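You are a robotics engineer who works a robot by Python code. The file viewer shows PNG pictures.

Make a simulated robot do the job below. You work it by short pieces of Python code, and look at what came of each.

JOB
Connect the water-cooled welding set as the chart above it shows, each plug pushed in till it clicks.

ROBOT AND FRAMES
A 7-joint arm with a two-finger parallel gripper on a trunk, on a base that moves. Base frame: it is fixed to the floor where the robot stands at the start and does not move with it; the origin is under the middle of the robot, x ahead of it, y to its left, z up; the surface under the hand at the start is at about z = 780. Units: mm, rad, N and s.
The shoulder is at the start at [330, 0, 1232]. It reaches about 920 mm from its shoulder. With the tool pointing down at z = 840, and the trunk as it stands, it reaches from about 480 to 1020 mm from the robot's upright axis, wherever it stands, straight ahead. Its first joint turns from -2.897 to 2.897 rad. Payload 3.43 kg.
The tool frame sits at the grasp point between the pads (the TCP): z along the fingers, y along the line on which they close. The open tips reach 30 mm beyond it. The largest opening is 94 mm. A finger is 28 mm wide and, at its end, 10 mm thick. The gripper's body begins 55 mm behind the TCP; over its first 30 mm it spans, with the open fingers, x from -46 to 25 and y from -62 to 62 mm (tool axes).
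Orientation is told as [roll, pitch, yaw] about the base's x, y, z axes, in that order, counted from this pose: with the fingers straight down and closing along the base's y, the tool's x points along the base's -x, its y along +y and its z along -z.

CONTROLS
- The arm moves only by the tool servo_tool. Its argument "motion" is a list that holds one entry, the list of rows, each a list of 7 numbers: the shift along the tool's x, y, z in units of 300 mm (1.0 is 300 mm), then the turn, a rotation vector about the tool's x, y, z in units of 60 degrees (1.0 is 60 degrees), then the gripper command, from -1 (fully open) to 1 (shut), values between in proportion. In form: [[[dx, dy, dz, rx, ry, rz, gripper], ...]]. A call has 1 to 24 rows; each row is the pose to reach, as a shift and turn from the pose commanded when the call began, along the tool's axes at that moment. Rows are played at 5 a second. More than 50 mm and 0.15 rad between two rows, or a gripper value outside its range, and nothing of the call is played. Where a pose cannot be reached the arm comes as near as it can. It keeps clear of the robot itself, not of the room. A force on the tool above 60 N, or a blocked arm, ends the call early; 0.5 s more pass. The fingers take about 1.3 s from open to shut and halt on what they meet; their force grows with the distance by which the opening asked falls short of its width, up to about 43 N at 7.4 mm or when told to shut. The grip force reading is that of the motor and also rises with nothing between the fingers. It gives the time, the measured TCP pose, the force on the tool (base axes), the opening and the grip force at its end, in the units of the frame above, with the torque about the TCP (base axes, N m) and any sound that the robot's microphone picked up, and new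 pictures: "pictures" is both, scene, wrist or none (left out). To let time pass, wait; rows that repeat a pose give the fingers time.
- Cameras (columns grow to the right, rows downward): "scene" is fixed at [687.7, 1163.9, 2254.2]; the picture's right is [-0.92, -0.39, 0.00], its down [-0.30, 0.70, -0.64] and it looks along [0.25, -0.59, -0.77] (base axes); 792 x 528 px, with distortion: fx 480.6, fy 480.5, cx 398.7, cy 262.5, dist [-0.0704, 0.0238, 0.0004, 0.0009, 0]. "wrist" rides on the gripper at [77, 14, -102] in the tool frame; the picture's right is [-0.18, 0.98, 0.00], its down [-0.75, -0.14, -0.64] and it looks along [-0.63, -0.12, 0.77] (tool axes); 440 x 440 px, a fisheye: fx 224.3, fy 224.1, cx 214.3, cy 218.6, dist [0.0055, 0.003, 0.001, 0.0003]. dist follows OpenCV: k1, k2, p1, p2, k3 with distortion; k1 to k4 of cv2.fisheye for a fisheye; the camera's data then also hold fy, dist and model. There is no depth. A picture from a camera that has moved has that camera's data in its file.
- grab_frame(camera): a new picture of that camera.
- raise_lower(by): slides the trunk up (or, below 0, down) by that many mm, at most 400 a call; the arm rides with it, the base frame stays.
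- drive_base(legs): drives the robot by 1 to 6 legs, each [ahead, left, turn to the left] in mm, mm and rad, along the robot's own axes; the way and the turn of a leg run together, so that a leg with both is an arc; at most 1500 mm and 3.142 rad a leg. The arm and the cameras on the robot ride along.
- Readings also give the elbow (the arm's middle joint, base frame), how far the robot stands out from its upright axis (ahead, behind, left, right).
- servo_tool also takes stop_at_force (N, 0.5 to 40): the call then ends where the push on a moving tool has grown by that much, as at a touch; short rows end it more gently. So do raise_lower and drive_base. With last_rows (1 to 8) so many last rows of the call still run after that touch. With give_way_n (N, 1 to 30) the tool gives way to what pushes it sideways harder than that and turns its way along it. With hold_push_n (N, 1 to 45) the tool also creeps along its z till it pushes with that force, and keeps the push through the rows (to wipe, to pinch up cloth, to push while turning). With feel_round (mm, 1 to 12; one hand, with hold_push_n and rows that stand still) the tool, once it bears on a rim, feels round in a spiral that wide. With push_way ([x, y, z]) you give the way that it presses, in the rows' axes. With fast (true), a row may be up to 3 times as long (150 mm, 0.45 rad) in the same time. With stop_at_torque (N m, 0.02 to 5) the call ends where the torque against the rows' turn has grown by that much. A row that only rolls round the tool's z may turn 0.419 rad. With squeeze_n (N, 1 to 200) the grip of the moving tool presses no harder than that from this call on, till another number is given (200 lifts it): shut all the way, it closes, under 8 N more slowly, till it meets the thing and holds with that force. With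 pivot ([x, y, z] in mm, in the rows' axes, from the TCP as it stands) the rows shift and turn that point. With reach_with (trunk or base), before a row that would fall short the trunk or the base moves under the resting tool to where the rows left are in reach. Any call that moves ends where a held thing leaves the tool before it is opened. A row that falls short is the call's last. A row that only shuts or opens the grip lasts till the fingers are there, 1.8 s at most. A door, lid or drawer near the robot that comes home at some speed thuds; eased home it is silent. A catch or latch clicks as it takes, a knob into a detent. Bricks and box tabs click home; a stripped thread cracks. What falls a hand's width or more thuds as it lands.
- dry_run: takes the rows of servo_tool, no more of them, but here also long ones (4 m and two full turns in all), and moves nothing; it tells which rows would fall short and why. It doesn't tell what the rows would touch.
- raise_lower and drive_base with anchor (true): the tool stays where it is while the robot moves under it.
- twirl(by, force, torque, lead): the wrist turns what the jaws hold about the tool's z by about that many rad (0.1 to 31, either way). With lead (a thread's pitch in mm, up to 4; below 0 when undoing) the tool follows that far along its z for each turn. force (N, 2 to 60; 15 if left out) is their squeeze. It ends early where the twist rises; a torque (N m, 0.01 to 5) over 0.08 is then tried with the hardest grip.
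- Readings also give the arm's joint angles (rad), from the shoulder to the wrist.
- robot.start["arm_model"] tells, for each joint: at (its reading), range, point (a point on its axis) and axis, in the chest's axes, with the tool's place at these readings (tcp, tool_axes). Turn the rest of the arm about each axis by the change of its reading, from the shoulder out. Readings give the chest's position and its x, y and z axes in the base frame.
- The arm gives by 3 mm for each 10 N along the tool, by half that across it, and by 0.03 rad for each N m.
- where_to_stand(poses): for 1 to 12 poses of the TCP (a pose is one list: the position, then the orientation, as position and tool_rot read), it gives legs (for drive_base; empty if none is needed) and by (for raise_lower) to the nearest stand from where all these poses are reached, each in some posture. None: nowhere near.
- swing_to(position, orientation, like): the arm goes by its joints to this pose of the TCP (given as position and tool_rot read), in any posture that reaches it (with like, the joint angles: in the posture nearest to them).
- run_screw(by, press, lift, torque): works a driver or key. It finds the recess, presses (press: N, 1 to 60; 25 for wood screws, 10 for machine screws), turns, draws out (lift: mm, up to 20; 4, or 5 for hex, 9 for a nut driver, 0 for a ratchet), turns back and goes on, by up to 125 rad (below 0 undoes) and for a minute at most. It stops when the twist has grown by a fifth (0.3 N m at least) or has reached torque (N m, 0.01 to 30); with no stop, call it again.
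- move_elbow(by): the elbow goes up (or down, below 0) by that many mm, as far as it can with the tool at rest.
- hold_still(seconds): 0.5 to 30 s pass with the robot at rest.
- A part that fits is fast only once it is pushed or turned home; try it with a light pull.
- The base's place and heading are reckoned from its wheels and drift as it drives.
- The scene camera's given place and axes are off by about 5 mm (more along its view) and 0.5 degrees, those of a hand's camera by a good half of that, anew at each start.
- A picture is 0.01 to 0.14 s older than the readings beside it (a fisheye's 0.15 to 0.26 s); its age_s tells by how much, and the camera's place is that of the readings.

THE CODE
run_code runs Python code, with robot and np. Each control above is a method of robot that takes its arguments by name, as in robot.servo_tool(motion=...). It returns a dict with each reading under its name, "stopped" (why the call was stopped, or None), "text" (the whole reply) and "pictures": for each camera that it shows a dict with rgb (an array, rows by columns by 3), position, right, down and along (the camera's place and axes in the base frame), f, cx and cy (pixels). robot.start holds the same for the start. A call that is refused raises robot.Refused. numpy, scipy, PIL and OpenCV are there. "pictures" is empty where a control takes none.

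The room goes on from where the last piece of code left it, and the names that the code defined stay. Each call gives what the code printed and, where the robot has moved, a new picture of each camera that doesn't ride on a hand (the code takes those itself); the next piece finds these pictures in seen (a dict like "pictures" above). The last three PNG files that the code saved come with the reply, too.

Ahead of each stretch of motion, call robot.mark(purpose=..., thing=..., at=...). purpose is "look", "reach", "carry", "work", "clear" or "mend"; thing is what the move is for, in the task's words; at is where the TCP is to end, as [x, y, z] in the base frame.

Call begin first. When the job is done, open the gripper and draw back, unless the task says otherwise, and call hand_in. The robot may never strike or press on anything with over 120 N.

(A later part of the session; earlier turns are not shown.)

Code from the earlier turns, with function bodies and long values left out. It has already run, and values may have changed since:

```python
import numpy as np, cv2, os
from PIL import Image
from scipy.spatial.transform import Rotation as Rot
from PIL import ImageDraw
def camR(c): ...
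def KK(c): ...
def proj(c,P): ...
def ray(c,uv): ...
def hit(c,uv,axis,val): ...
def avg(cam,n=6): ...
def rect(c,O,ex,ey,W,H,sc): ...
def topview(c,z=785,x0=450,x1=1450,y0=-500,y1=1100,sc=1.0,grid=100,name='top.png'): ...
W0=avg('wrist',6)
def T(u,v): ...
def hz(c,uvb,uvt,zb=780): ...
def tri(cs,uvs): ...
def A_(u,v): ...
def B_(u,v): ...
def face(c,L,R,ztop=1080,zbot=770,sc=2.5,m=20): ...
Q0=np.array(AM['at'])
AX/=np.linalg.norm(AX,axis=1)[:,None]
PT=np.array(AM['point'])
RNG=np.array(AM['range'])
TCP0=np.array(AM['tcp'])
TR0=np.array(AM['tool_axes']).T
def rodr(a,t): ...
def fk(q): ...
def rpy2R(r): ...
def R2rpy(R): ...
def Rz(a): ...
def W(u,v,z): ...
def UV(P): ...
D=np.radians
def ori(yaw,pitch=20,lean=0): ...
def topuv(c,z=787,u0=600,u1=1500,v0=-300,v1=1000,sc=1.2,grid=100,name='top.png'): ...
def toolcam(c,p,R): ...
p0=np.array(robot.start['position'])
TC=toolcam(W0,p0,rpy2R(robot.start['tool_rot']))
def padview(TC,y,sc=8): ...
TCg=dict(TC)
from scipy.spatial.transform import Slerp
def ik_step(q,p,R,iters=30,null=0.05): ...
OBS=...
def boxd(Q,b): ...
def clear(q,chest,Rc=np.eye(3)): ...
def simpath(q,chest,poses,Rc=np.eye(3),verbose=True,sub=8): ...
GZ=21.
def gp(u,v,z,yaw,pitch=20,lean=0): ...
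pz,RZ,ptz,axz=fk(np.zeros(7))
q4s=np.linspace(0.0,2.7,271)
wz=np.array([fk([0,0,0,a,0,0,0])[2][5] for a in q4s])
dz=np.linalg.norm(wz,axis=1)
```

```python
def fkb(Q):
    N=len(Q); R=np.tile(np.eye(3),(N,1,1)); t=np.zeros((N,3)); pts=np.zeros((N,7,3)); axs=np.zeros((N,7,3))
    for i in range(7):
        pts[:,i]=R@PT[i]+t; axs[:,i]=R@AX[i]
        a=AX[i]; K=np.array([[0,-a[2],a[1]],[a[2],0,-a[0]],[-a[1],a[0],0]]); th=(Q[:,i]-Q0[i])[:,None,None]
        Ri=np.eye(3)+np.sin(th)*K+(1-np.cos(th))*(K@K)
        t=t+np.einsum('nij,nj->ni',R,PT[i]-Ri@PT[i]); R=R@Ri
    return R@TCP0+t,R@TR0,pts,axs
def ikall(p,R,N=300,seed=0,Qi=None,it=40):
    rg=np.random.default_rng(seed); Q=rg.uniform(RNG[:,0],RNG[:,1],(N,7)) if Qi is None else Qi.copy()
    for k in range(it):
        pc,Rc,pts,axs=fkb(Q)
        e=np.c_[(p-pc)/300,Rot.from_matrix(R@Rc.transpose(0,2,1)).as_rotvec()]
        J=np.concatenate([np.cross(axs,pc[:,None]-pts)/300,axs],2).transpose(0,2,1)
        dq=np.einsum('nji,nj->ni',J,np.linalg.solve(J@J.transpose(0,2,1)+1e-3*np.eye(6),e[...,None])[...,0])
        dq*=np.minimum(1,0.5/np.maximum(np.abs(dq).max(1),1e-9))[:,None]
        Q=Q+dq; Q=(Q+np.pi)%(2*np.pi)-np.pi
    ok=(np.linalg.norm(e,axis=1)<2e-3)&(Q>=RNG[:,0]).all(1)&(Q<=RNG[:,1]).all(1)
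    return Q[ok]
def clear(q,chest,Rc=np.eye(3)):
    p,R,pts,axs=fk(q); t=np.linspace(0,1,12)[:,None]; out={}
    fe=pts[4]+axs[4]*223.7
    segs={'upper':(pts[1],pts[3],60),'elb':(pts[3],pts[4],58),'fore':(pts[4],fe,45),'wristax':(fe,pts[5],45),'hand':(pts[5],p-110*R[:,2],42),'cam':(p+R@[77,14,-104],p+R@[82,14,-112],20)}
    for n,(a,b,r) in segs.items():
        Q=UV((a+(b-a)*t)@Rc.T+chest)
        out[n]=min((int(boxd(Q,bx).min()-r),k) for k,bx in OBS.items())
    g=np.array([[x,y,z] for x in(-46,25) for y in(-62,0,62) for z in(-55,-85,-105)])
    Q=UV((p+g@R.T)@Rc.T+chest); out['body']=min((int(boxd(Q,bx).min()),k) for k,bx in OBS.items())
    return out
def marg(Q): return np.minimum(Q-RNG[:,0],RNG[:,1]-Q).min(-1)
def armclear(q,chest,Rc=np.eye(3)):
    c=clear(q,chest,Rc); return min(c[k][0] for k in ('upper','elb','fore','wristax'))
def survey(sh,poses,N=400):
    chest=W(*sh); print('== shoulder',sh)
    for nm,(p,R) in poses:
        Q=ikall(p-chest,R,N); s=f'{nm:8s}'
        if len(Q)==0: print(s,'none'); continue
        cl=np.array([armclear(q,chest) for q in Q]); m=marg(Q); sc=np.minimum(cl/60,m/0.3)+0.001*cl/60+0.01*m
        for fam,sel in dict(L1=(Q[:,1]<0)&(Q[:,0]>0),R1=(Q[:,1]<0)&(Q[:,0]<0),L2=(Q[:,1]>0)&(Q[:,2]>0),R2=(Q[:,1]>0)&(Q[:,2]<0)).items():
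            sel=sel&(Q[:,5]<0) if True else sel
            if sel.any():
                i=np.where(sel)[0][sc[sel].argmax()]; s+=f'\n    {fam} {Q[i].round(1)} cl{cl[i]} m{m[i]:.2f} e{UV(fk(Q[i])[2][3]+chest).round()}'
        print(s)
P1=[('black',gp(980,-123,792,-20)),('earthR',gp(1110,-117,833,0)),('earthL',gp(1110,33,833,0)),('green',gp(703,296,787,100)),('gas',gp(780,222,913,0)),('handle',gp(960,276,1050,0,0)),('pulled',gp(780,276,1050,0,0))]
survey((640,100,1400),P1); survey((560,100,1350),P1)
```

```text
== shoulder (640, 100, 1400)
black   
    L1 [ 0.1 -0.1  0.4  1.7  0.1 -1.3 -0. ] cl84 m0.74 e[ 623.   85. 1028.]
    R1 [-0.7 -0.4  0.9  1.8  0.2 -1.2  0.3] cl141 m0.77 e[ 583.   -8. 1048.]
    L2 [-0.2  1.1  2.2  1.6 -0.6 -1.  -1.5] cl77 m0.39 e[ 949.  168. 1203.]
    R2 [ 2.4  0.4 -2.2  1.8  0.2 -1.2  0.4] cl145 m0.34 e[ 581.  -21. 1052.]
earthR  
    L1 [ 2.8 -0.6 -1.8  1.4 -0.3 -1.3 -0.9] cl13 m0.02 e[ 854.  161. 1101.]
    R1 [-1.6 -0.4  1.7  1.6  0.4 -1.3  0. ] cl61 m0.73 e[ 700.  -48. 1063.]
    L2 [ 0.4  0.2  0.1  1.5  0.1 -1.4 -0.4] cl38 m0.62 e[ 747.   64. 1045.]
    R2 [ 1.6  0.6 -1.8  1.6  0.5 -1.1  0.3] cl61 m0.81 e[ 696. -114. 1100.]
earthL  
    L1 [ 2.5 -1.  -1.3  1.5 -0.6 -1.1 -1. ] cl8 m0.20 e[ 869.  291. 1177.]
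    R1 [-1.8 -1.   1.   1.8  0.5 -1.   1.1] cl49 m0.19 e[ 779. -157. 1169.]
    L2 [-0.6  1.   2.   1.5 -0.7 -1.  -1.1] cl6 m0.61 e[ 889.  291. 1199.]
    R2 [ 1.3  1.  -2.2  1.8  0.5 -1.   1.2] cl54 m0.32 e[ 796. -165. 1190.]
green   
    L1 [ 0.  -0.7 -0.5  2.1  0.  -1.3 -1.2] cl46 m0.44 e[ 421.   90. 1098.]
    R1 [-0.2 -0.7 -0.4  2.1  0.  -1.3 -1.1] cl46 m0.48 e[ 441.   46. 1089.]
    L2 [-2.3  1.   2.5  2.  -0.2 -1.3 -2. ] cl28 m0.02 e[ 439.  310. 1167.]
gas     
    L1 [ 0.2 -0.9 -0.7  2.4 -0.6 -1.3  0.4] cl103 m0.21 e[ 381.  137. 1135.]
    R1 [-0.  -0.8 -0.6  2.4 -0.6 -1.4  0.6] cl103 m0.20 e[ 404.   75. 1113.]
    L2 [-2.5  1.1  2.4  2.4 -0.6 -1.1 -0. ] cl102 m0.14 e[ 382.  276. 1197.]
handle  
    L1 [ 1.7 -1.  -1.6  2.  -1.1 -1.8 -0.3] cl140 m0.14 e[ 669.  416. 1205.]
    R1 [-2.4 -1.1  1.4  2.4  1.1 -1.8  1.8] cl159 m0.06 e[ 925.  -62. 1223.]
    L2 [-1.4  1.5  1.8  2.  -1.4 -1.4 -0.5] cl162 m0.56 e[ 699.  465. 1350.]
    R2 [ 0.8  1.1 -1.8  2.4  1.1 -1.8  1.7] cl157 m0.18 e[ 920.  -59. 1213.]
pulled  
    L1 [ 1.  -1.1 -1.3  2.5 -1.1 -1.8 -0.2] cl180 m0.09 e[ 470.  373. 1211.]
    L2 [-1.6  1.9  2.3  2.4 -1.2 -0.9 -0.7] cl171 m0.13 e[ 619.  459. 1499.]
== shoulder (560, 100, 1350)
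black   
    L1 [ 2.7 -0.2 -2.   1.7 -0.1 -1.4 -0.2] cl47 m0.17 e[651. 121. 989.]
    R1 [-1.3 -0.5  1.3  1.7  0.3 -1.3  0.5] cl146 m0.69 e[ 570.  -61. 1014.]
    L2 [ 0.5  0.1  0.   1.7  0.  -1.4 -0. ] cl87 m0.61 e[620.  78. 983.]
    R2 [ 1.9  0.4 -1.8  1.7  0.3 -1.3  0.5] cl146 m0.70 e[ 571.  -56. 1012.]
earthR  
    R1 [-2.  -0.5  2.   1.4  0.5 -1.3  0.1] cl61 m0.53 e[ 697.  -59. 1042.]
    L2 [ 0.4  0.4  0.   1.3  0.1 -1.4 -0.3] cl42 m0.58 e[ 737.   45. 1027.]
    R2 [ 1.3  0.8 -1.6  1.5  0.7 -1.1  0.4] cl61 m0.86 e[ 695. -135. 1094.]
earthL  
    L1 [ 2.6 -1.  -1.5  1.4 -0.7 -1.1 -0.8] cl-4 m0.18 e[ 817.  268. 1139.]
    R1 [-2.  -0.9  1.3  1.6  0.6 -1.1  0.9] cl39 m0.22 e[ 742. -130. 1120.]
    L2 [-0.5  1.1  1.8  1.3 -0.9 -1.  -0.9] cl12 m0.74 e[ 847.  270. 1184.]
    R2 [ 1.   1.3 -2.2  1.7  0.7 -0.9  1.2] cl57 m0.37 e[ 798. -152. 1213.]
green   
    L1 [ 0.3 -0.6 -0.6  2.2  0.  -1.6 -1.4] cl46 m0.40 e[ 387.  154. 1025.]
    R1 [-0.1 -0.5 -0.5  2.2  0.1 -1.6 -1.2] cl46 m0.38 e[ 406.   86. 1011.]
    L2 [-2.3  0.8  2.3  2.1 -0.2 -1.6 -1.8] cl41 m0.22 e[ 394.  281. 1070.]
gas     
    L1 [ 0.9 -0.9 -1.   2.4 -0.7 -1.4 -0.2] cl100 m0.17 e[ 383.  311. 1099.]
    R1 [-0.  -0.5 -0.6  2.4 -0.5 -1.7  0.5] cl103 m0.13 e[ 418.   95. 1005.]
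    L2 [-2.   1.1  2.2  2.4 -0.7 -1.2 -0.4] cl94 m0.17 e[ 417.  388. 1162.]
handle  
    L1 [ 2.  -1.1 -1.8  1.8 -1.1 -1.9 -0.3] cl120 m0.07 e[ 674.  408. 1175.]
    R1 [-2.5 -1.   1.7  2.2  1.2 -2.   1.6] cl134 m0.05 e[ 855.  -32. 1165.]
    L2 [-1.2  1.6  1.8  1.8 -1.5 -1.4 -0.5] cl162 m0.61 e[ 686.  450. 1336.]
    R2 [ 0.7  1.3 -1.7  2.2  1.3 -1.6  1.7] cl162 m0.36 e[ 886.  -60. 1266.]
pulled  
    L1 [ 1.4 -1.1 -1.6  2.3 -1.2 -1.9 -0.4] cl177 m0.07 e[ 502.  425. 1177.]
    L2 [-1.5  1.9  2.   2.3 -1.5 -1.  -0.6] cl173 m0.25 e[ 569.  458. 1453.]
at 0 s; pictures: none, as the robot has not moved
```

```python
class St: pass
st=St(); st.r=robot.start; st.p=np.array(robot.start['position']); st.R=rpy2R(robot.start['tool_rot']); st.w=94.; st.log=[]
def g_of(w): return float(np.clip(1-2*w/94.,-1,1))
def meas(r=None):
    r=r or st.r; return np.array(r['position'],float),rpy2R(r['tool_rot'])
def mkpath(wps,v=45,om=0.135,p=None,R=None,w=None,blend=40,ease=True):
    "wps: list of (p,R,width or None). corners rounded; returns list of (p,R,w)"
    p=st.p if p is None else p; R=st.R if R is None else R; w=st.w if w is None else w
    P=[np.array(p,float)];Rs=[R];Ws=[w]
    for a in wps: P.append(np.array(a[0],float)); Rs.append(a[1]); Ws.append(Ws[-1] if len(a)<3 or a[2] is None else a[2])
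    L=[max(np.linalg.norm(P[i+1]-P[i])/v,Rot.from_matrix(Rs[i+1]@Rs[i].T).magnitude()/om,0.05) for i in range(len(P)-1)]
    Tk=np.r_[0,np.cumsum(L)]; sl=Slerp(Tk,Rot.from_matrix(Rs)); P=np.array(P)
    def pos(t):
        b=min(blend/v,t,Tk[-1]-t); ts=t+np.linspace(-b,b,9)
        return np.array([np.interp(ts,Tk,P[:,k]).mean() for k in range(3)])
    tot=Tk[-1]
    if ease and tot>2:
        n=int(np.ceil(tot+1.0)); sp=np.ones(n); sp[0]=0.55; sp[-1]=0.45
    else: n=max(1,int(np.ceil(tot-1e-6))); sp=np.ones(n)
    ts=np.minimum(np.cumsum(sp)/sp.sum()*tot,tot)
    return [(pos(t),sl(t).as_matrix(),float(np.interp(t,Tk,Ws))) for t in ts]
def torows(path,p=None,R=None):
    p=st.p if p is None else p; R=st.R if R is None else R
    return [[*(R.T@(a-p)/300),*(Rot.from_matrix(R.T@b).as_rotvec()/D(60)),g_of(w)] for a,b,w in path]
def dry(wps,**k):
    path=mkpath(wps,**k); idx=np.unique(np.linspace(0,len(path)-1,min(24,len(path))).round().astype(int))
    r=robot.dry_run(motion=[[list(map(float,x)) for x in torows([path[i] for i in idx])]]); print(r['text']); return r
r=dry([(*gp(800,0,1000,-20),40)])
print(r.keys())
def wts(poses): 
    r=robot.where_to_stand(poses=[[*map(float,p),*map(float,R2rpy(R))] for p,R in poses]); print(r['text']); return r
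wts([x[1] for x in P1])
```

```text
every row is in reach
dict_keys(['stopped', 'text', 'every row is in reach', 'pictures'])
legs: [[150.0, -75.0, 0.0]]
by: -100.0
at 0 s; pictures: scene
```

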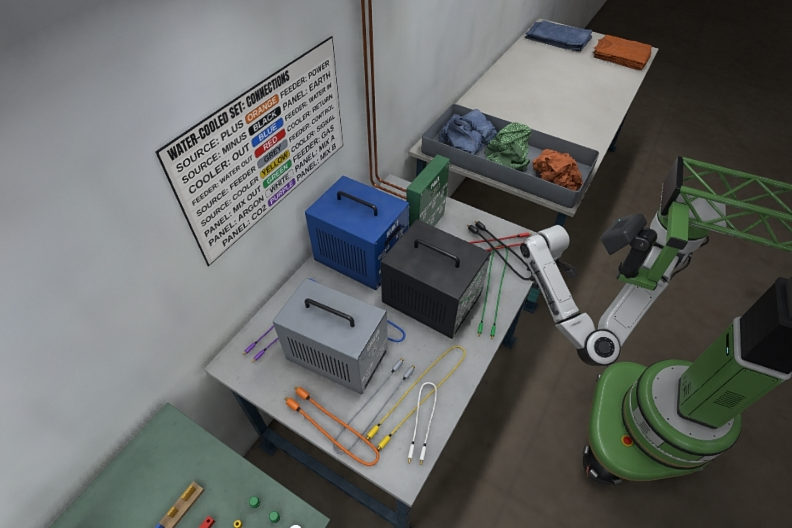

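```python
def clearb(Q,chest,Rc=np.eye(3)):
    p,R,pts,axs=fkb(Q); t=np.linspace(0,1,8)[None,:,None]; fe=pts[:,4]+axs[:,4]*223.7; best=np.full(len(Q),999.)
    for a,b,r in [(pts[:,1],pts[:,3],60),(pts[:,3],pts[:,4],58),(pts[:,4],fe,45),(fe,pts[:,5],45)]:
        X=UV((a[:,None]+(b-a)[:,None]*t)@Rc.T+chest).reshape(-1,3)
        d=np.min([boxd(X,bx) for bx in OBS.values()]+[X[:,2]-780],0).reshape(len(Q),-1).min(1)-r
        best=np.minimum(best,d)
    return best
QR2=np.array([1.1,1.2,-1.9,1.7,0.7,-1.1,0.8])
def bestq(p,R,chest,seed=QR2,N=60,spread=0.6,Rc=np.eye(3),fam=lambda Q:(Q[:,1]>0)&(Q[:,2]<0.3)&(Q[:,5]<0)):
    rg=np.random.default_rng(1); Qi=seed+rg.normal(0,spread,(N,7)); Qi[:,6]=rg.uniform(-3,3,N)
    Q=ikall(Rc.T@(p-chest),Rc.T@R,Qi=Qi,it=22)
    if len(Q): Q=Q[fam(Q)]
    if len(Q)==0: return None,-1,0,0
    cl=clearb(Q,chest,Rc); m=marg(Q); sc=np.minimum(cl/70,m/0.4)+0.001*cl/60+0.01*m; i=sc.argmax(); return Q[i],sc[i],cl[i],m[i]
def stands(poses,us,vs,zs,top=6,**k):
    res=[]
    for u in us:
        for v in vs:
            for z in zs:
                s=[]
                for nm,(p,R) in poses:
                    s.append(bestq(p,R,W(u,v,z),**k)[1])
                    if s[-1]<0: break
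                res.append((round(min(s),2),u,v,z,np.round(s,1).tolist()))
    res.sort(reverse=True)
    for x in res[:top]: print(x)
import time; t=time.time()
stands(P1,[380,440,500,560],[-150,-50,50],[1230,1290,1350]); print(time.time()-t)
```

```text
(np.float64(0.67), 560, -150, 1350, [1.2, 0.9, 0.9, 0.7, 1.0, 1.5, 1.3])
(np.float64(0.67), 560, -150, 1290, [1.1, 0.9, 0.9, 0.7, 0.9, 1.4, 1.2])
(np.float64(0.67), 560, -150, 1230, [0.9, 0.9, 0.9, 0.7, 0.7, 1.1, 1.1])
(np.float64(0.67), 500, -50, 1350, [1.7, 0.9, 0.9, 0.7, 0.8, 1.5, 0.8])
(np.float64(0.67), 500, -150, 1350, [1.6, 0.9, 0.9, 0.7, 1.2, 1.5, 1.4])
(np.float64(0.67), 500, -150, 1290, [1.4, 0.9, 0.9, 0.7, 1.1, 1.3, 1.3])
12.57089352607727
at 0 s; pictures: none, as the robot has not moved
```

```python
chest=W(500,-130,1340); print(chest)
pl,Rl=gp(850,-70,1010,-10)
Q=ikall(pl-chest,Rl,Qi=QR2+np.random.default_rng(1).normal(0,0.6,(80,7)))
Q=Q[(Q[:,1]>0)&(Q[:,2]<0)&(Q[:,5]<0)]; Q=Q[np.argsort(Q[:,2])]
for q in Q[::6]: print(q.round(2),UV(fk(q)[2][3]+chest).round(),marg(q).round(2))
q1=Q[np.abs(Q[:,2]+1.85).argmin()]
for t in np.linspace(0,1,11):
    q=Q0+(q1-Q0)*t; p,R,pts,_=fk(q); print(UV(p+chest).round(),UV(pts[3]+chest).round(),min(clear(q,chest).values()))
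```

```text
[ 476.27927928 -200.14506772 1340.        ]
Traceback (most recent call last):
  File "code12", line 7, in <module>
    q1=Q[np.abs(Q[:,2]+1.85).argmin()]
         ~~~~~~~~~~~~~~~~~~~~~~~~~~^^
ValueError: attempt to get argmin of an empty sequence
at 0 s; pictures: none, as the robot has not moved
```

```python
for pose in [(850,-70,1010,-10),(880,-80,960,-10),(900,-90,930,-15)]:
    pl,Rl=gp(*pose)
    Q=ikall(pl-chest,Rl,N=500); Q=Q[Q[:,5]<0]
    E=np.array([UV(fk(q)[2][3]+chest) for q in Q]); o=np.argsort(np.arctan2(E[:,1]+130,E[:,2]-1250))
    print(pose,len(Q))
    for i in o[::max(1,len(o)//14)]: print('  ',Q[i].round(2),E[i].round(),marg(Q[i]).round(2))
```

```text
(850, -70, 1010, -10) 45
   [-0.72  2.11  2.37  2.31 -0.91 -0.55 -1.57] [ 734.  106. 1509.] 0.05
   [-0.89  1.98  2.21  2.3  -1.02 -0.69 -1.33] [ 704.  155. 1468.] 0.18
   [-1.    1.86  2.1   2.29 -1.06 -0.82 -1.17] [ 678.  186. 1427.] 0.27
   [-1.06  1.78  2.04  2.29 -1.07 -0.9  -1.1 ] [ 663.  200. 1401.] 0.27
   [-1.08  1.74  2.01  2.29 -1.07 -0.93 -1.06] [ 656.  205. 1387.] 0.27
   [-1.14  1.64  1.94  2.29 -1.07 -1.03 -0.98] [ 638.  216. 1352.] 0.27
   [-1.19  1.54  1.88  2.29 -1.06 -1.13 -0.9 ] [ 621.  222. 1317.] 0.27
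   [-1.25  1.4   1.81  2.3  -1.04 -1.26 -0.81] [ 601.  222. 1270.] 0.27
   [-1.33  1.14  1.68  2.3  -0.97 -1.49 -0.62] [ 569.  200. 1182.] 0.26
   [ 1.79 -1.07 -1.49  2.31 -0.95 -1.55 -0.57] [ 562.  191. 1161.] 0.08
   [-1.39  0.88  1.56  2.32 -0.88 -1.71 -0.43] [ 547.  156. 1105.] 0.25
   [-1.4   0.85  1.54  2.32 -0.86 -1.74 -0.4 ] [ 545.  147. 1095.] 0.25
   [ 1.73 -0.76 -1.64  2.33 -0.81 -1.81 -0.32] [ 541.  126. 1072.] 0.2
   [-1.43  0.64  1.44  2.34 -0.75 -1.89 -0.22] [ 537.   94. 1045.] 0.11
   [-1.43  0.57  1.4   2.34 -0.71 -1.94 -0.16] [ 536.   77. 1032.] 0.07
(880, -80, 960, -10) 152
   [-1.76 -0.38  1.28  2.35  0.11 -2.    0.92] [ 576. -239.  992.] 0.01
   [ 1.28  0.77 -1.98  2.4   0.38 -1.87  1.34] [ 634. -340. 1062.] 0.14
   [ 0.95  1.56 -2.3   2.44  0.62 -1.29  2.08] [ 778. -377. 1312.] 0.12
   [-0.68  1.93  2.38  2.16 -0.89 -0.61 -1.5 ] [ 760.  115. 1447.] 0.19
   [-0.94  1.69  2.13  2.15 -0.99 -0.86 -1.13] [ 701.  183. 1364.] 0.41
   [-1.14  1.38  1.92  2.16 -0.96 -1.15 -0.84] [ 638.  207. 1259.] 0.41
   [ 1.79 -0.85 -1.5   2.18 -0.78 -1.59 -0.4 ] [ 558.  143. 1093.] 0.3
   [-1.43  0.58  1.53  2.21 -0.63 -1.77 -0.16] [ 537.   75. 1031.] 0.24
   [ 1.66 -0.3  -1.75  2.24 -0.45 -1.91  0.13] [531. -12. 988.] 0.1
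   [ 1.75 -0.08 -1.97  2.28 -0.27 -1.99  0.38] [536. -87. 972.] 0.02
   [-1.04  0.03  0.78  2.28 -0.23 -2.    0.44] [ 539. -105.  970.] 0.01
   [-0.6   0.02  0.33  2.29 -0.21 -2.    0.46] [ 540. -111.  970.] 0.01
   [-0.25  0.02 -0.02  2.29 -0.21 -2.    0.47] [ 540. -113.  970.] 0.01
   [ 0.36  0.02 -0.63  2.29 -0.2  -2.    0.48] [ 541. -116.  970.] 0.0
   [ 0.75  0.02 -1.03  2.29 -0.19 -2.    0.49] [ 541. -120.  970.] 0.0
   [ 0.97  0.03 -1.26  2.29 -0.18 -2.01  0.5 ] [ 542. -123.  970.] 0.0
(900, -90, 930, -15) 163
   [-1.92 -0.05  1.65  2.18 -0.17 -1.91  0.6 ] [ 544. -133.  970.] 0.1
   [ 1.41  0.28 -1.81  2.22  0.01 -1.92  0.86] [ 563. -208.  981.] 0.09
   [ 1.29  0.74 -1.99  2.29  0.34 -1.8   1.37] [ 630. -335. 1057.] 0.21
   [ 0.89  1.57 -2.37  2.33  0.62 -1.2   2.18] [ 790. -363. 1313.] 0.19
   [-0.69  1.82  2.36  2.05 -0.93 -0.61 -1.3 ] [ 765.  124. 1404.] 0.21
   [-0.9   1.61  2.15  2.04 -0.98 -0.82 -0.99] [ 713.  176. 1334.] 0.42
   [ 1.95 -1.13 -1.31  2.05 -0.89 -1.26 -0.55] [ 614.  183. 1174.] 0.02
   [-1.33  0.78  1.65  2.08 -0.73 -1.54 -0.25] [ 563.  123. 1073.] 0.47
   [-1.42  0.44  1.49  2.11 -0.54 -1.74  0.07] [ 538.   30. 1006.] 0.26
   [-1.44  0.14  1.29  2.15 -0.32 -1.87  0.39] [535. -68. 974.] 0.14
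   [-0.99  0.03  0.78  2.17 -0.23 -1.9   0.51] [ 540. -107.  970.] 0.11
   [-0.45  0.02  0.22  2.18 -0.22 -1.9   0.53] [ 540. -113.  970.] 0.11
   [ 0.21  0.02 -0.44  2.18 -0.21 -1.9   0.54] [ 541. -117.  970.] 0.11
   [ 0.63  0.02 -0.87  2.18 -0.2  -1.9   0.55] [ 541. -120.  970.] 0.1
   [ 0.89  0.03 -1.13  2.18 -0.2  -1.9   0.56] [ 542. -123.  970.] 0.1
at 0 s; pictures: none, as the robot has not moved
```

```python
QL2=np.array([-0.9,1.4,2.0,1.7,-0.9,-1.0,-0.9]); famL=lambda Q:(Q[:,1]>0)&(Q[:,2]>0)&(Q[:,5]<0)
P1b=P1+[('look',gp(850,-70,1010,-10))]
stands(P1b,[420,480,540],[-300,-200,-100],[1230,1290,1350],seed=QL2,fam=famL)
print()
stands(P1b,[360,420,480],[-250,-150,-50],[1230,1290,1350])
```

```text
(np.float64(0.41), 480, -100, 1230, [1.1, 0.9, 0.4, 0.7, 1.5, 1.1, 1.1, 0.7])
(np.float64(0.38), 480, -100, 1290, [1.5, 0.8, 0.4, 0.7, 1.5, 1.3, 1.3, 0.7])
(np.float64(0.36), 540, -100, 1350, [1.6, 0.8, 0.5, 0.7, 1.5, 1.5, 1.5, 0.4])
(np.float64(0.35), 480, -100, 1350, [1.8, 0.8, 0.3, 0.7, 1.5, 1.5, 1.5, 0.8])
(np.float64(0.34), 540, -200, 1230, [1.3, 0.8, 0.3, 0.7, 1.5, 1.1, 1.1, 0.5])
(np.float64(0.33), 540, -200, 1290, [1.7, 0.9, 0.3, 0.7, 1.5, 1.3, 1.3, 0.5])

(np.float64(0.58), 420, -150, 1350, [1.9, 0.9, 0.7, 0.7, 1.4, 1.5, 1.5, 0.6])
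(np.float64(0.5), 420, -50, 1350, [2.0, 0.9, 0.7, 0.7, 1.2, 1.5, 1.3, 0.5])
(np.float64(0.5), 360, -50, 1230, [1.9, 0.9, 0.5, 0.7, 1.0, 1.1, 1.1, 0.7])
(np.float64(0.45), 480, -250, 1350, [1.6, 0.9, 0.9, 0.7, 1.4, 1.2, 1.5, 0.4])
(np.float64(0.39), 420, -150, 1290, [1.8, 0.9, 0.8, 0.7, 1.4, 1.3, 1.3, 0.4])
(np.float64(0.31), 420, -50, 1290, [1.9, 0.9, 0.8, 0.7, 0.9, 1.3, 1.3, 0.3])
at 0 s; pictures: none, as the robot has not moved
```

```python
chest=W(440,-150,1350); print(chest)
pl,Rl=gp(880,-80,985,-10)
Q=ikall(pl-chest,Rl,N=600); Q=Q[(Q[:,1]>0)&(Q[:,2]<0)&(Q[:,5]<0)]; Q=Q[np.argsort(Q[:,1])]
for q in Q[::5]: print(q.round(2),UV(fk(q)[2][3]+chest).round(),marg(q).round(2))
q1=Q[np.abs(Q[:,1]-1.25).argmin()]
for t in np.linspace(0,1,11):
    q=Q0+(q1-Q0)*t; p,R,pts,_=fk(q); print(UV(p+chest).round(),UV(pts[3]+chest).round(),min(clear(q,chest).values()))
```

```text
[ 414.03636261 -211.36198909 1350.        ]
[ 0.96  0.44 -1.44  2.2   0.19 -2.    0.94] [ 578. -242. 1016.] 0.0
[ 1.    0.5  -1.52  2.21  0.25 -1.99  1.02] [ 586. -262. 1026.] 0.02
[ 1.06  0.9  -1.8   2.26  0.55 -1.8   1.42] [ 642. -354. 1113.] 0.21
[ 1.03  1.12 -1.92  2.28  0.67 -1.64  1.61] [ 675. -383. 1178.] 0.29
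[ 0.9   1.53 -2.14  2.3   0.78 -1.3   1.93] [ 731. -380. 1313.] 0.27
[ 0.76  1.77 -2.33  2.3   0.79 -1.04  2.14] [ 757. -340. 1398.] 0.24
[ 0.68  1.86 -2.42  2.3   0.78 -0.94  2.24] [ 765. -316. 1429.] 0.15
[ 739.   -4. 1130.] [ 504.  188. 1206.] (193, 'feeder')
[ 758.  -11. 1087.] [ 477.  148. 1130.] (157, 'feeder')
[ 779.  -18. 1053.] [ 458.   91. 1066.] (138, 'feeder')
[ 799.  -24. 1027.] [ 450.   20. 1018.] (130, 'feeder')
[ 817.  -29. 1007.] [455. -60. 989.] (128, 'feeder')
[832. -32. 992.] [ 475. -141.  979.] (129, 'feeder')
[844. -35. 982.] [ 507. -219.  990.] (133, 'feeder')
[853. -41. 977.] [ 549. -286. 1021.] (139, 'feeder')
[860. -50. 978.] [ 597. -339. 1069.] (148, 'feeder')
[867. -63. 987.] [ 646. -373. 1134.] (158, 'feeder')
[ 873.  -79. 1005.] [ 690. -389. 1210.] (170, 'feeder')
at 0 s; pictures: none, as the robot has not moved
```

```python
def upd(r,cmd=None,show=True):
    st.r=r; p,R=meas(r); st.log.append(r['text'])
    if cmd is None or r['stopped'] or np.linalg.norm(cmd[0]-p)>6: st.p,st.R=p,R
    else: st.p,st.R=cmd[0],cmd[1]
    if show: status()
    return r
def chestnow():
    A=np.array(st.r['chest axes']).T; return np.array(st.r['chest position']),A
def status():
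    r=st.r; p,R=meas(); q=np.array(r['joint angles']); ch,Rc=chestnow(); c=clear(q,ch,Rc)
    ex=[l for l in r['text'].split('\n') if l.split(':')[0] not in ('time_s','position','tool_rot','contact_force','ft_torque','grip_width','finger_force','joint angles','elbow','trunk travel left (down, up)','robot x, y, heading','stands out','chest position','chest axes')]
    print(f"t{r['time_s']} G",UV(p+GZ*R[:,2]).round(1),'F',UV(r['contact_force']).round(1),'M',UV(r['ft_torque']).round(2),'w',r['grip_width'],r['finger_force'],'q',q.round(2),'elb',UV(r['elbow']).round(),'sh',UV(ch).round(),'clr',min((v[0],k,v[1]) for k,v in c.items() if k!='body'),'|',r['stopped'],ex)
VIEWS=[]
def wpic(n=3,name=None):
    c=avg('wrist',n); c['tp'],c['tR']=meas(); c['w']=st.r['grip_width']; c['base']=tuple(st.r['robot x, y, heading']); VIEWS.append(c)
    if name: Image.fromarray(c['rgb'][::-1,::-1]).resize((1100,1100),Image.BICUBIC).save(name)
    return c
robot.mark(purpose='reach',thing='plug of the black lead',at=[float(x) for x in gp(980,-123,792,-20)[0]])
r=upd(robot.raise_lower(by=118)); print(r['text'])
W1=wpic(3)
r=upd(robot.drive_base(legs=[[84,-211,0]])); print(r['text'])
W2=wpic(3,'w.png')
Image.fromarray(np.hstack([face(W1,[864,276],[825,40]),face(W2,[864,276],[825,40])])).save('a.png')
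```

```text
t2.0 G [ 627.2  193.5 1107. ] F [ 0.3 -1.  -0.5] M [ 0.01 -0.05 -0.01] w 93.9 0.1 q [ 1.8  -1.14 -1.82  2.18 -1.34 -2.   -0.73] elb [ 393.  387. 1205.] sh [ 328.   47. 1348.] clr (241, 'hand', 'feeder') | None []
time_s: 2.0
position: [648.4, 101.9, 1128.0]
tool_rot: [0.0, 0.0, 0.0]
contact_force: [0.2, -1.0, -0.5]
ft_torque: [0.0, -0.05, -0.01]
grip_width: 93.9
finger_force: 0.1
joint angles: [1.796, -1.145, -1.819, 2.185, -1.337, -2.004, -0.733]
elbow: [444.0, 326.5, 1205.3]
trunk travel left (down, up): [-545.0, 65.0]
robot x, y, heading: [0.4, 2.1, -0.003]
stands out: [746.0, 450.0, 409.0, 290.0]
chest position: [331.5, -0.1, 1348.0]
chest axes: [[1.0, 0.0, -0.0001], [0.0, 1.0, -0.0001], [0.0001, 0.0001, 1.0]]
t4.0 G [ 736.7   -7.6 1108.4] F [ 0.  -0.8  0. ] M [0.05 0.01 0.04] w 93.9 0.1 q [ 1.8  -1.14 -1.82  2.18 -1.34 -2.   -0.74] elb [ 502.  186. 1205.] sh [ 437. -152. 1349.] clr (241, 'elb', 'feeder') | None []
time_s: 4.0
position: [728.1, -112.8, 1129.4]
tool_rot: [-0.002, 0.002, -0.004]
contact_force: [-0.1, -0.8, 0.0]
ft_torque: [0.05, 0.0, 0.04]
grip_width: 93.9
finger_force: 0.1
joint angles: [1.796, -1.145, -1.82, 2.185, -1.34, -2.005, -0.735]
elbow: [523.3, 112.5, 1205.2]
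trunk travel left (down, up): [-544.0, 66.0]
robot x, y, heading: [78.9, -209.1, -0.006]
stands out: [746.0, 450.0, 409.0, 348.0]
chest position: [411.0, -213.1, 1348.6]
chest axes: [[1.0, -0.0052, -0.0002], [0.0052, 1.0, -0.0002], [0.0002, 0.0002, 1.0]]
at 4 s; pictures: scene, w.png, a.png
```

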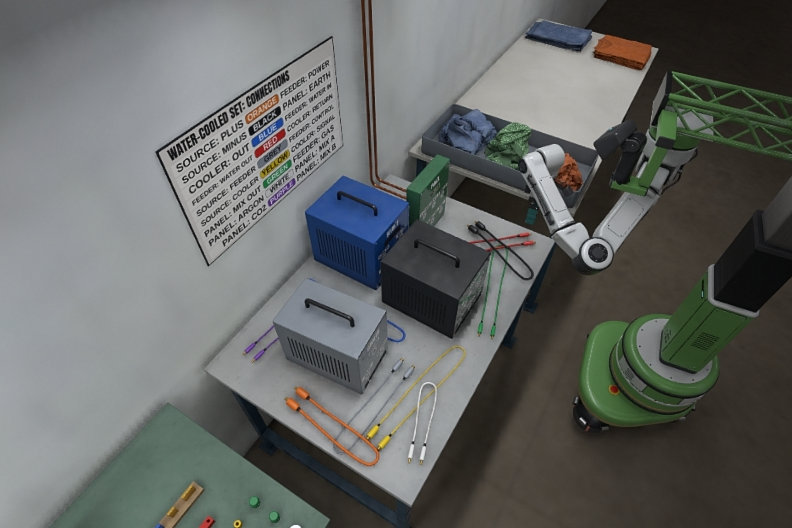

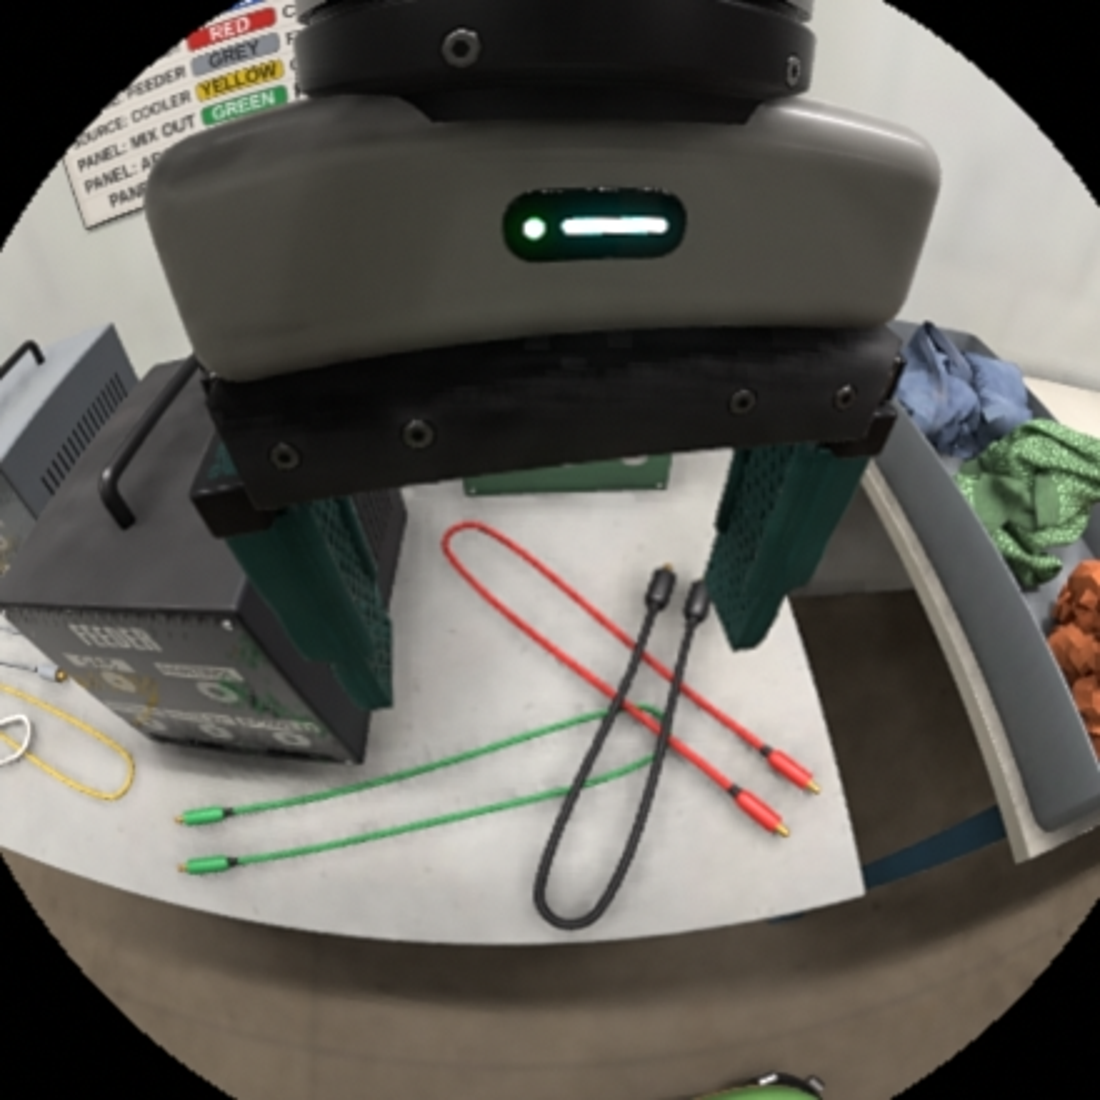

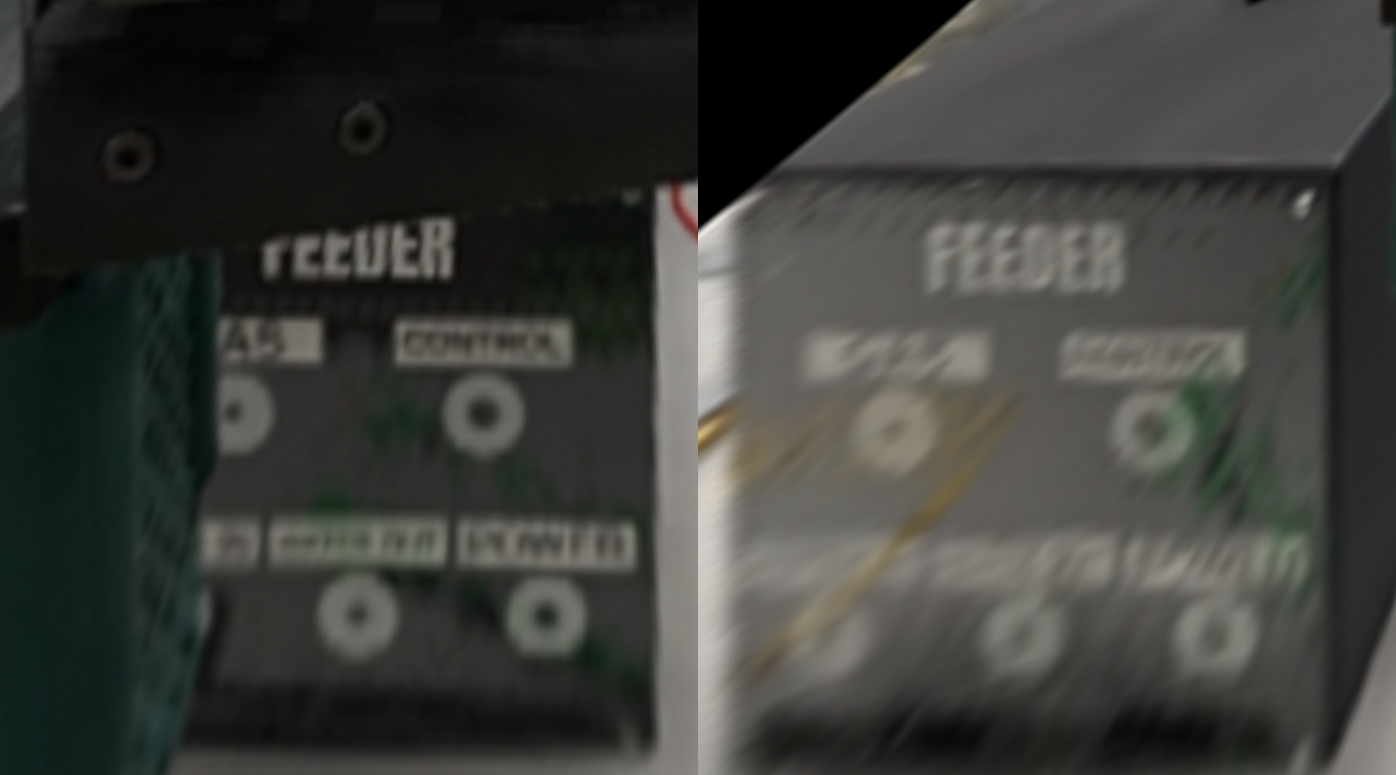

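```python
pl,Rl=gp(885,-80,1000,-10)
ch,Rc=chestnow()
Q=ikall(Rc.T@(pl-ch),Rc.T@Rl,N=600); Q=Q[(Q[:,1]>0)&(Q[:,2]<0)&(Q[:,5]<0)]; q1=Q[np.abs(Q[:,1]-1.3).argmin()]; print(q1.round(2))
r=upd(robot.swing_to(position=[float(x) for x in pl],orientation=[float(x) for x in R2rpy(Rl)],like=[float(x) for x in q1]),(pl,Rl))
W3=wpic(4,'w.png')
Image.fromarray(np.hstack([face(W3,[1200,183],[1168,-51]),face(W3,[1139,-86],[1104,-322])])).save('a.png')
topuv(W3,z=792,u0=650,u1=1200,v0=-300,v1=350,sc=2,grid=50)
```

```text
[ 0.99  1.23 -1.91  2.29  0.75 -1.59  1.67]
t10.4 G [884.2 -79.1 999.9] F [-0.   0.3  0.2] M [-0.01 -0.01  0.03] w 93.9 0.0 q [ 1.    1.17 -1.88  2.28  0.72 -1.64  1.62] elb [ 682. -386. 1191.] sh [ 437. -152. 1348.] clr (199, 'cam', 'feeder') | None []
at 10 s; pictures: scene, w.png, a.png, top.png
```

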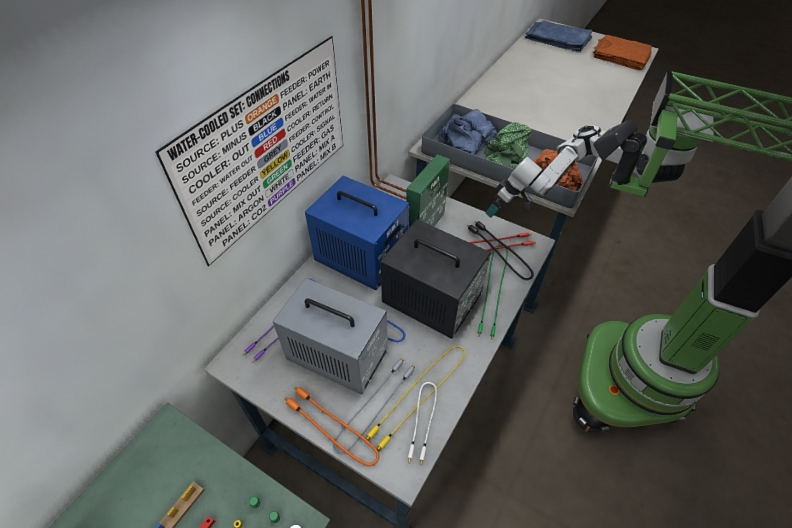

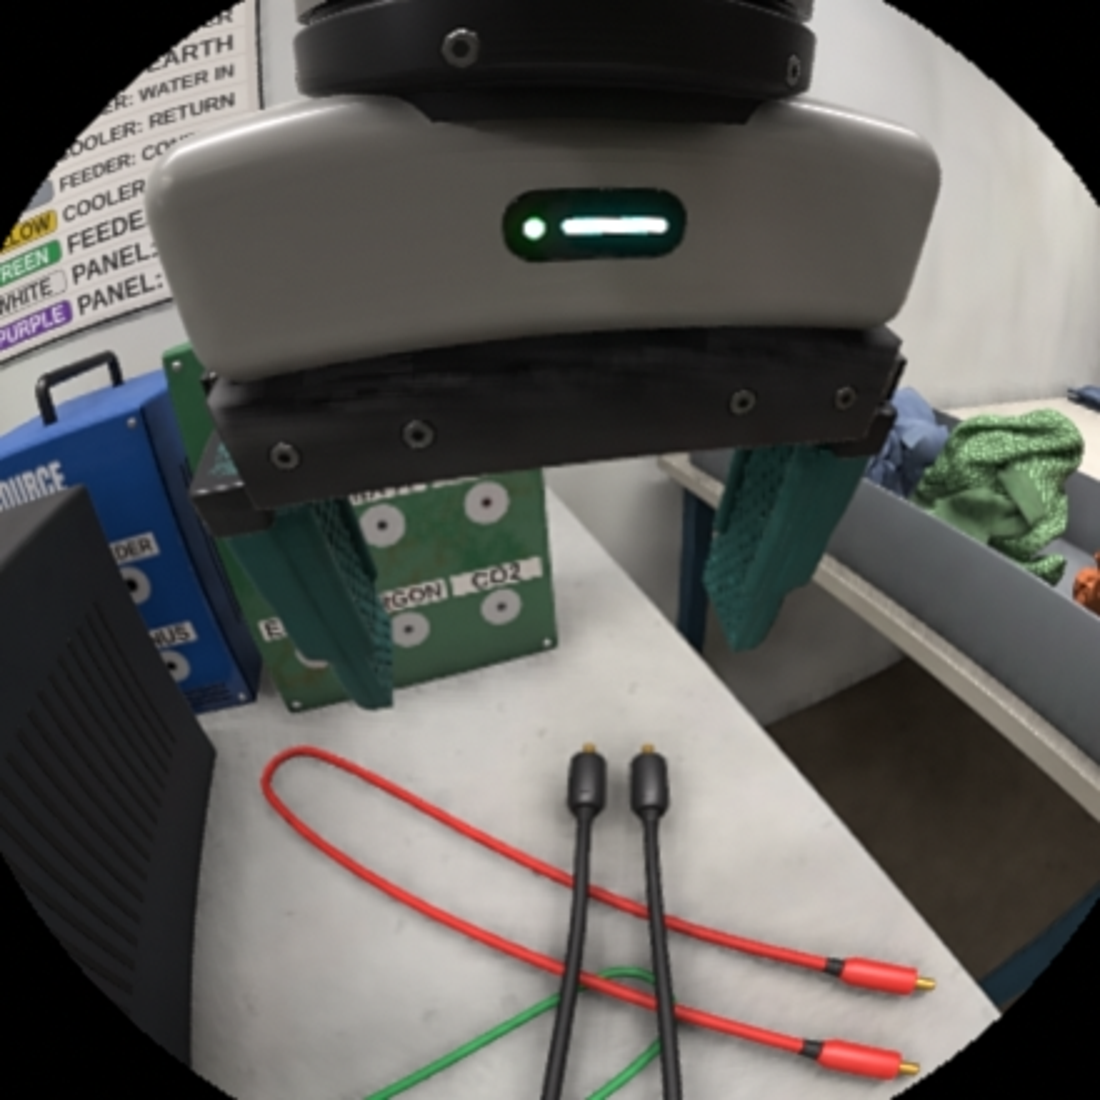

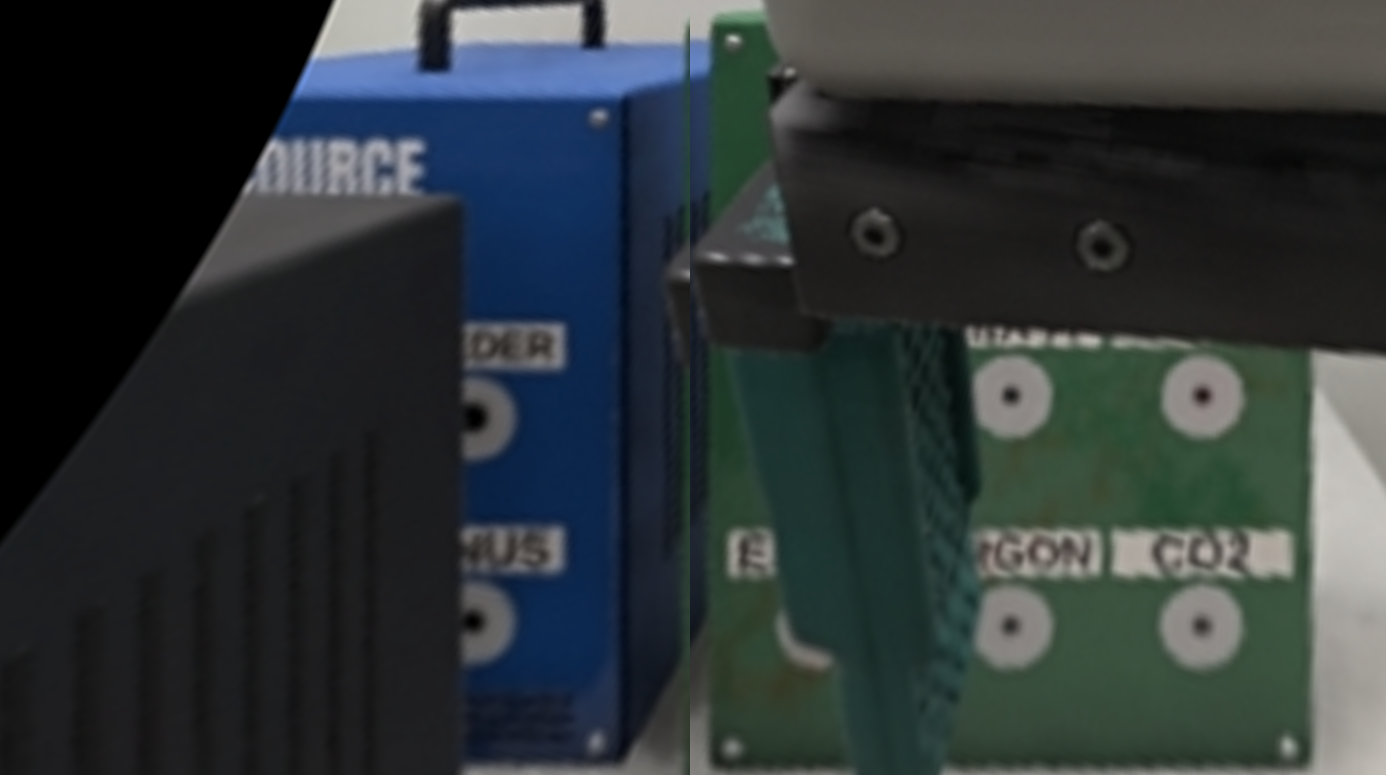

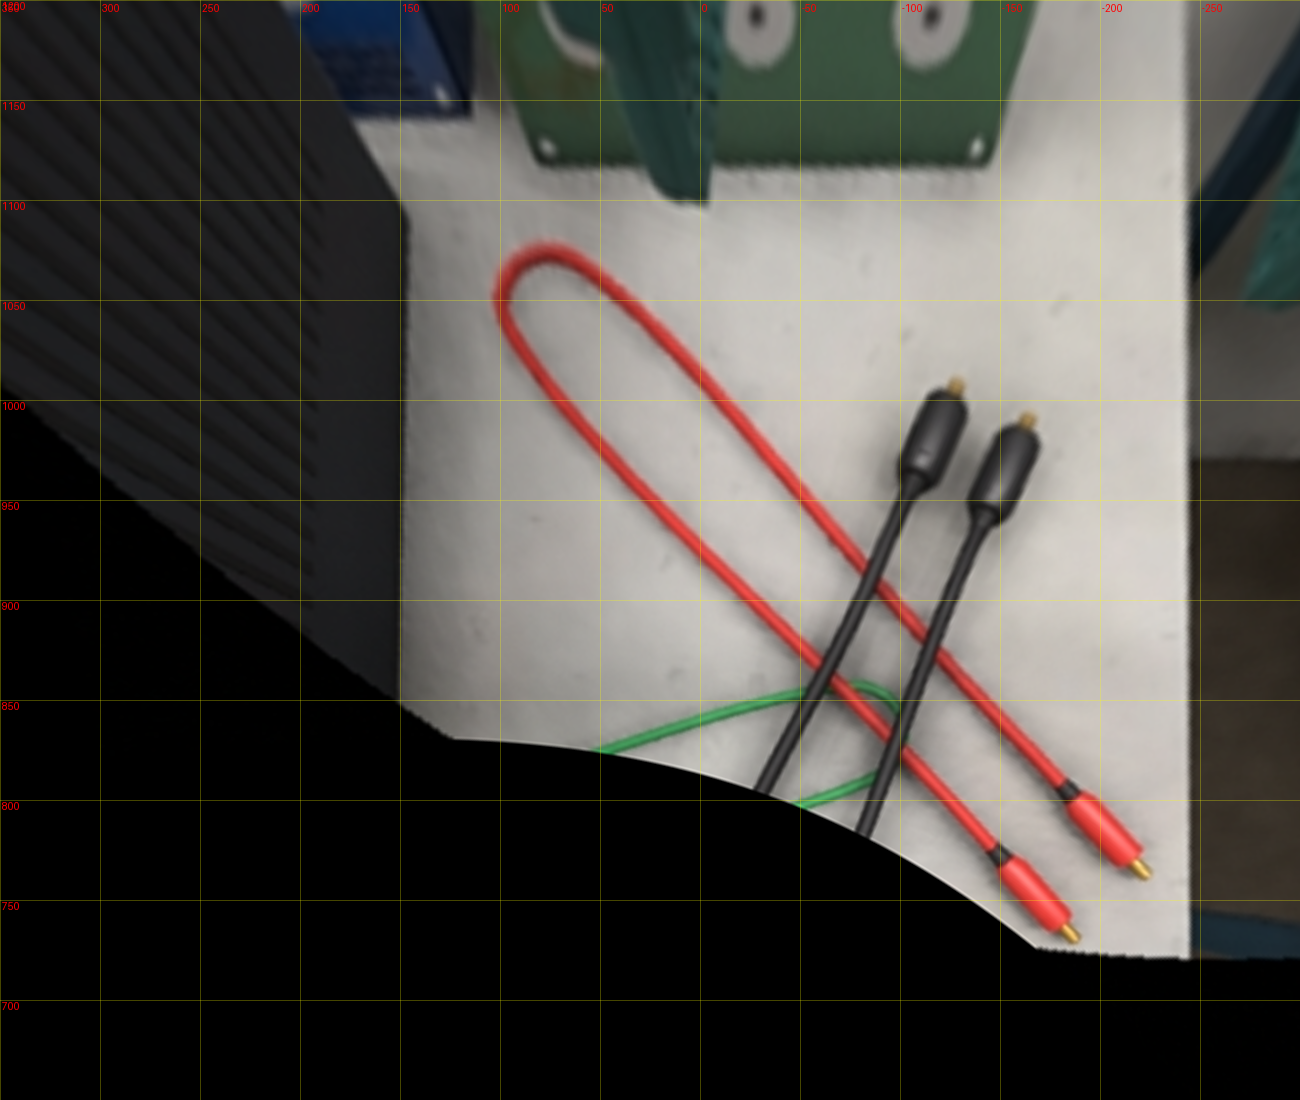

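```python
def play(path,**k):
    "play a path in as few calls as possible"
    r=None
    while path:
        n=len(path); m=n if n<=24 else int(np.ceil(n/np.ceil(n/24))); seg,path=path[:m],path[m:]
        r=robot.servo_tool(motion=[[list(map(float,x)) for x in torows(seg)]],**k); st.w=seg[-1][2]
        upd(r,seg[-1]); 
        if r['stopped'] or 'short' in r['text']: break
    return r
def go(wps,v=45,om=0.135,blend=40,ease=True,**k): return play(mkpath(wps,v=v,om=om,blend=blend,ease=ease),**k)
PITCH=16.; GZ=25.
def gp(u,v,z,yaw,pitch=None,lean=0):
    R=ori(yaw,PITCH if pitch is None else pitch,lean); return W(u,v,z)-GZ*R[:,2],R
go([(*gp(965,-109,855,-23.6),38)])
W4=wpic(4,'w.png')
topuv(W4,z=791.5,u0=900,u1=1040,v0=-200,v1=-60,sc=7,grid=10)
```

```text
t11.9 G [ 960.9 -108.3  855.1] F [ 0.4 -0.   0.6] M [-0.    0.01  0.  ] w 37.4 0.1 q [ 0.9   1.01 -1.91  1.74  0.66 -1.38  1.6 ] elb [ 682. -337. 1141.] sh [ 437. -152. 1349.] clr (169, 'hand', 'panel') | None ["joints allow a turn about the tool's z of: [2.094, -5.236]"]
at 12 s; pictures: scene, w.png, top.png
```

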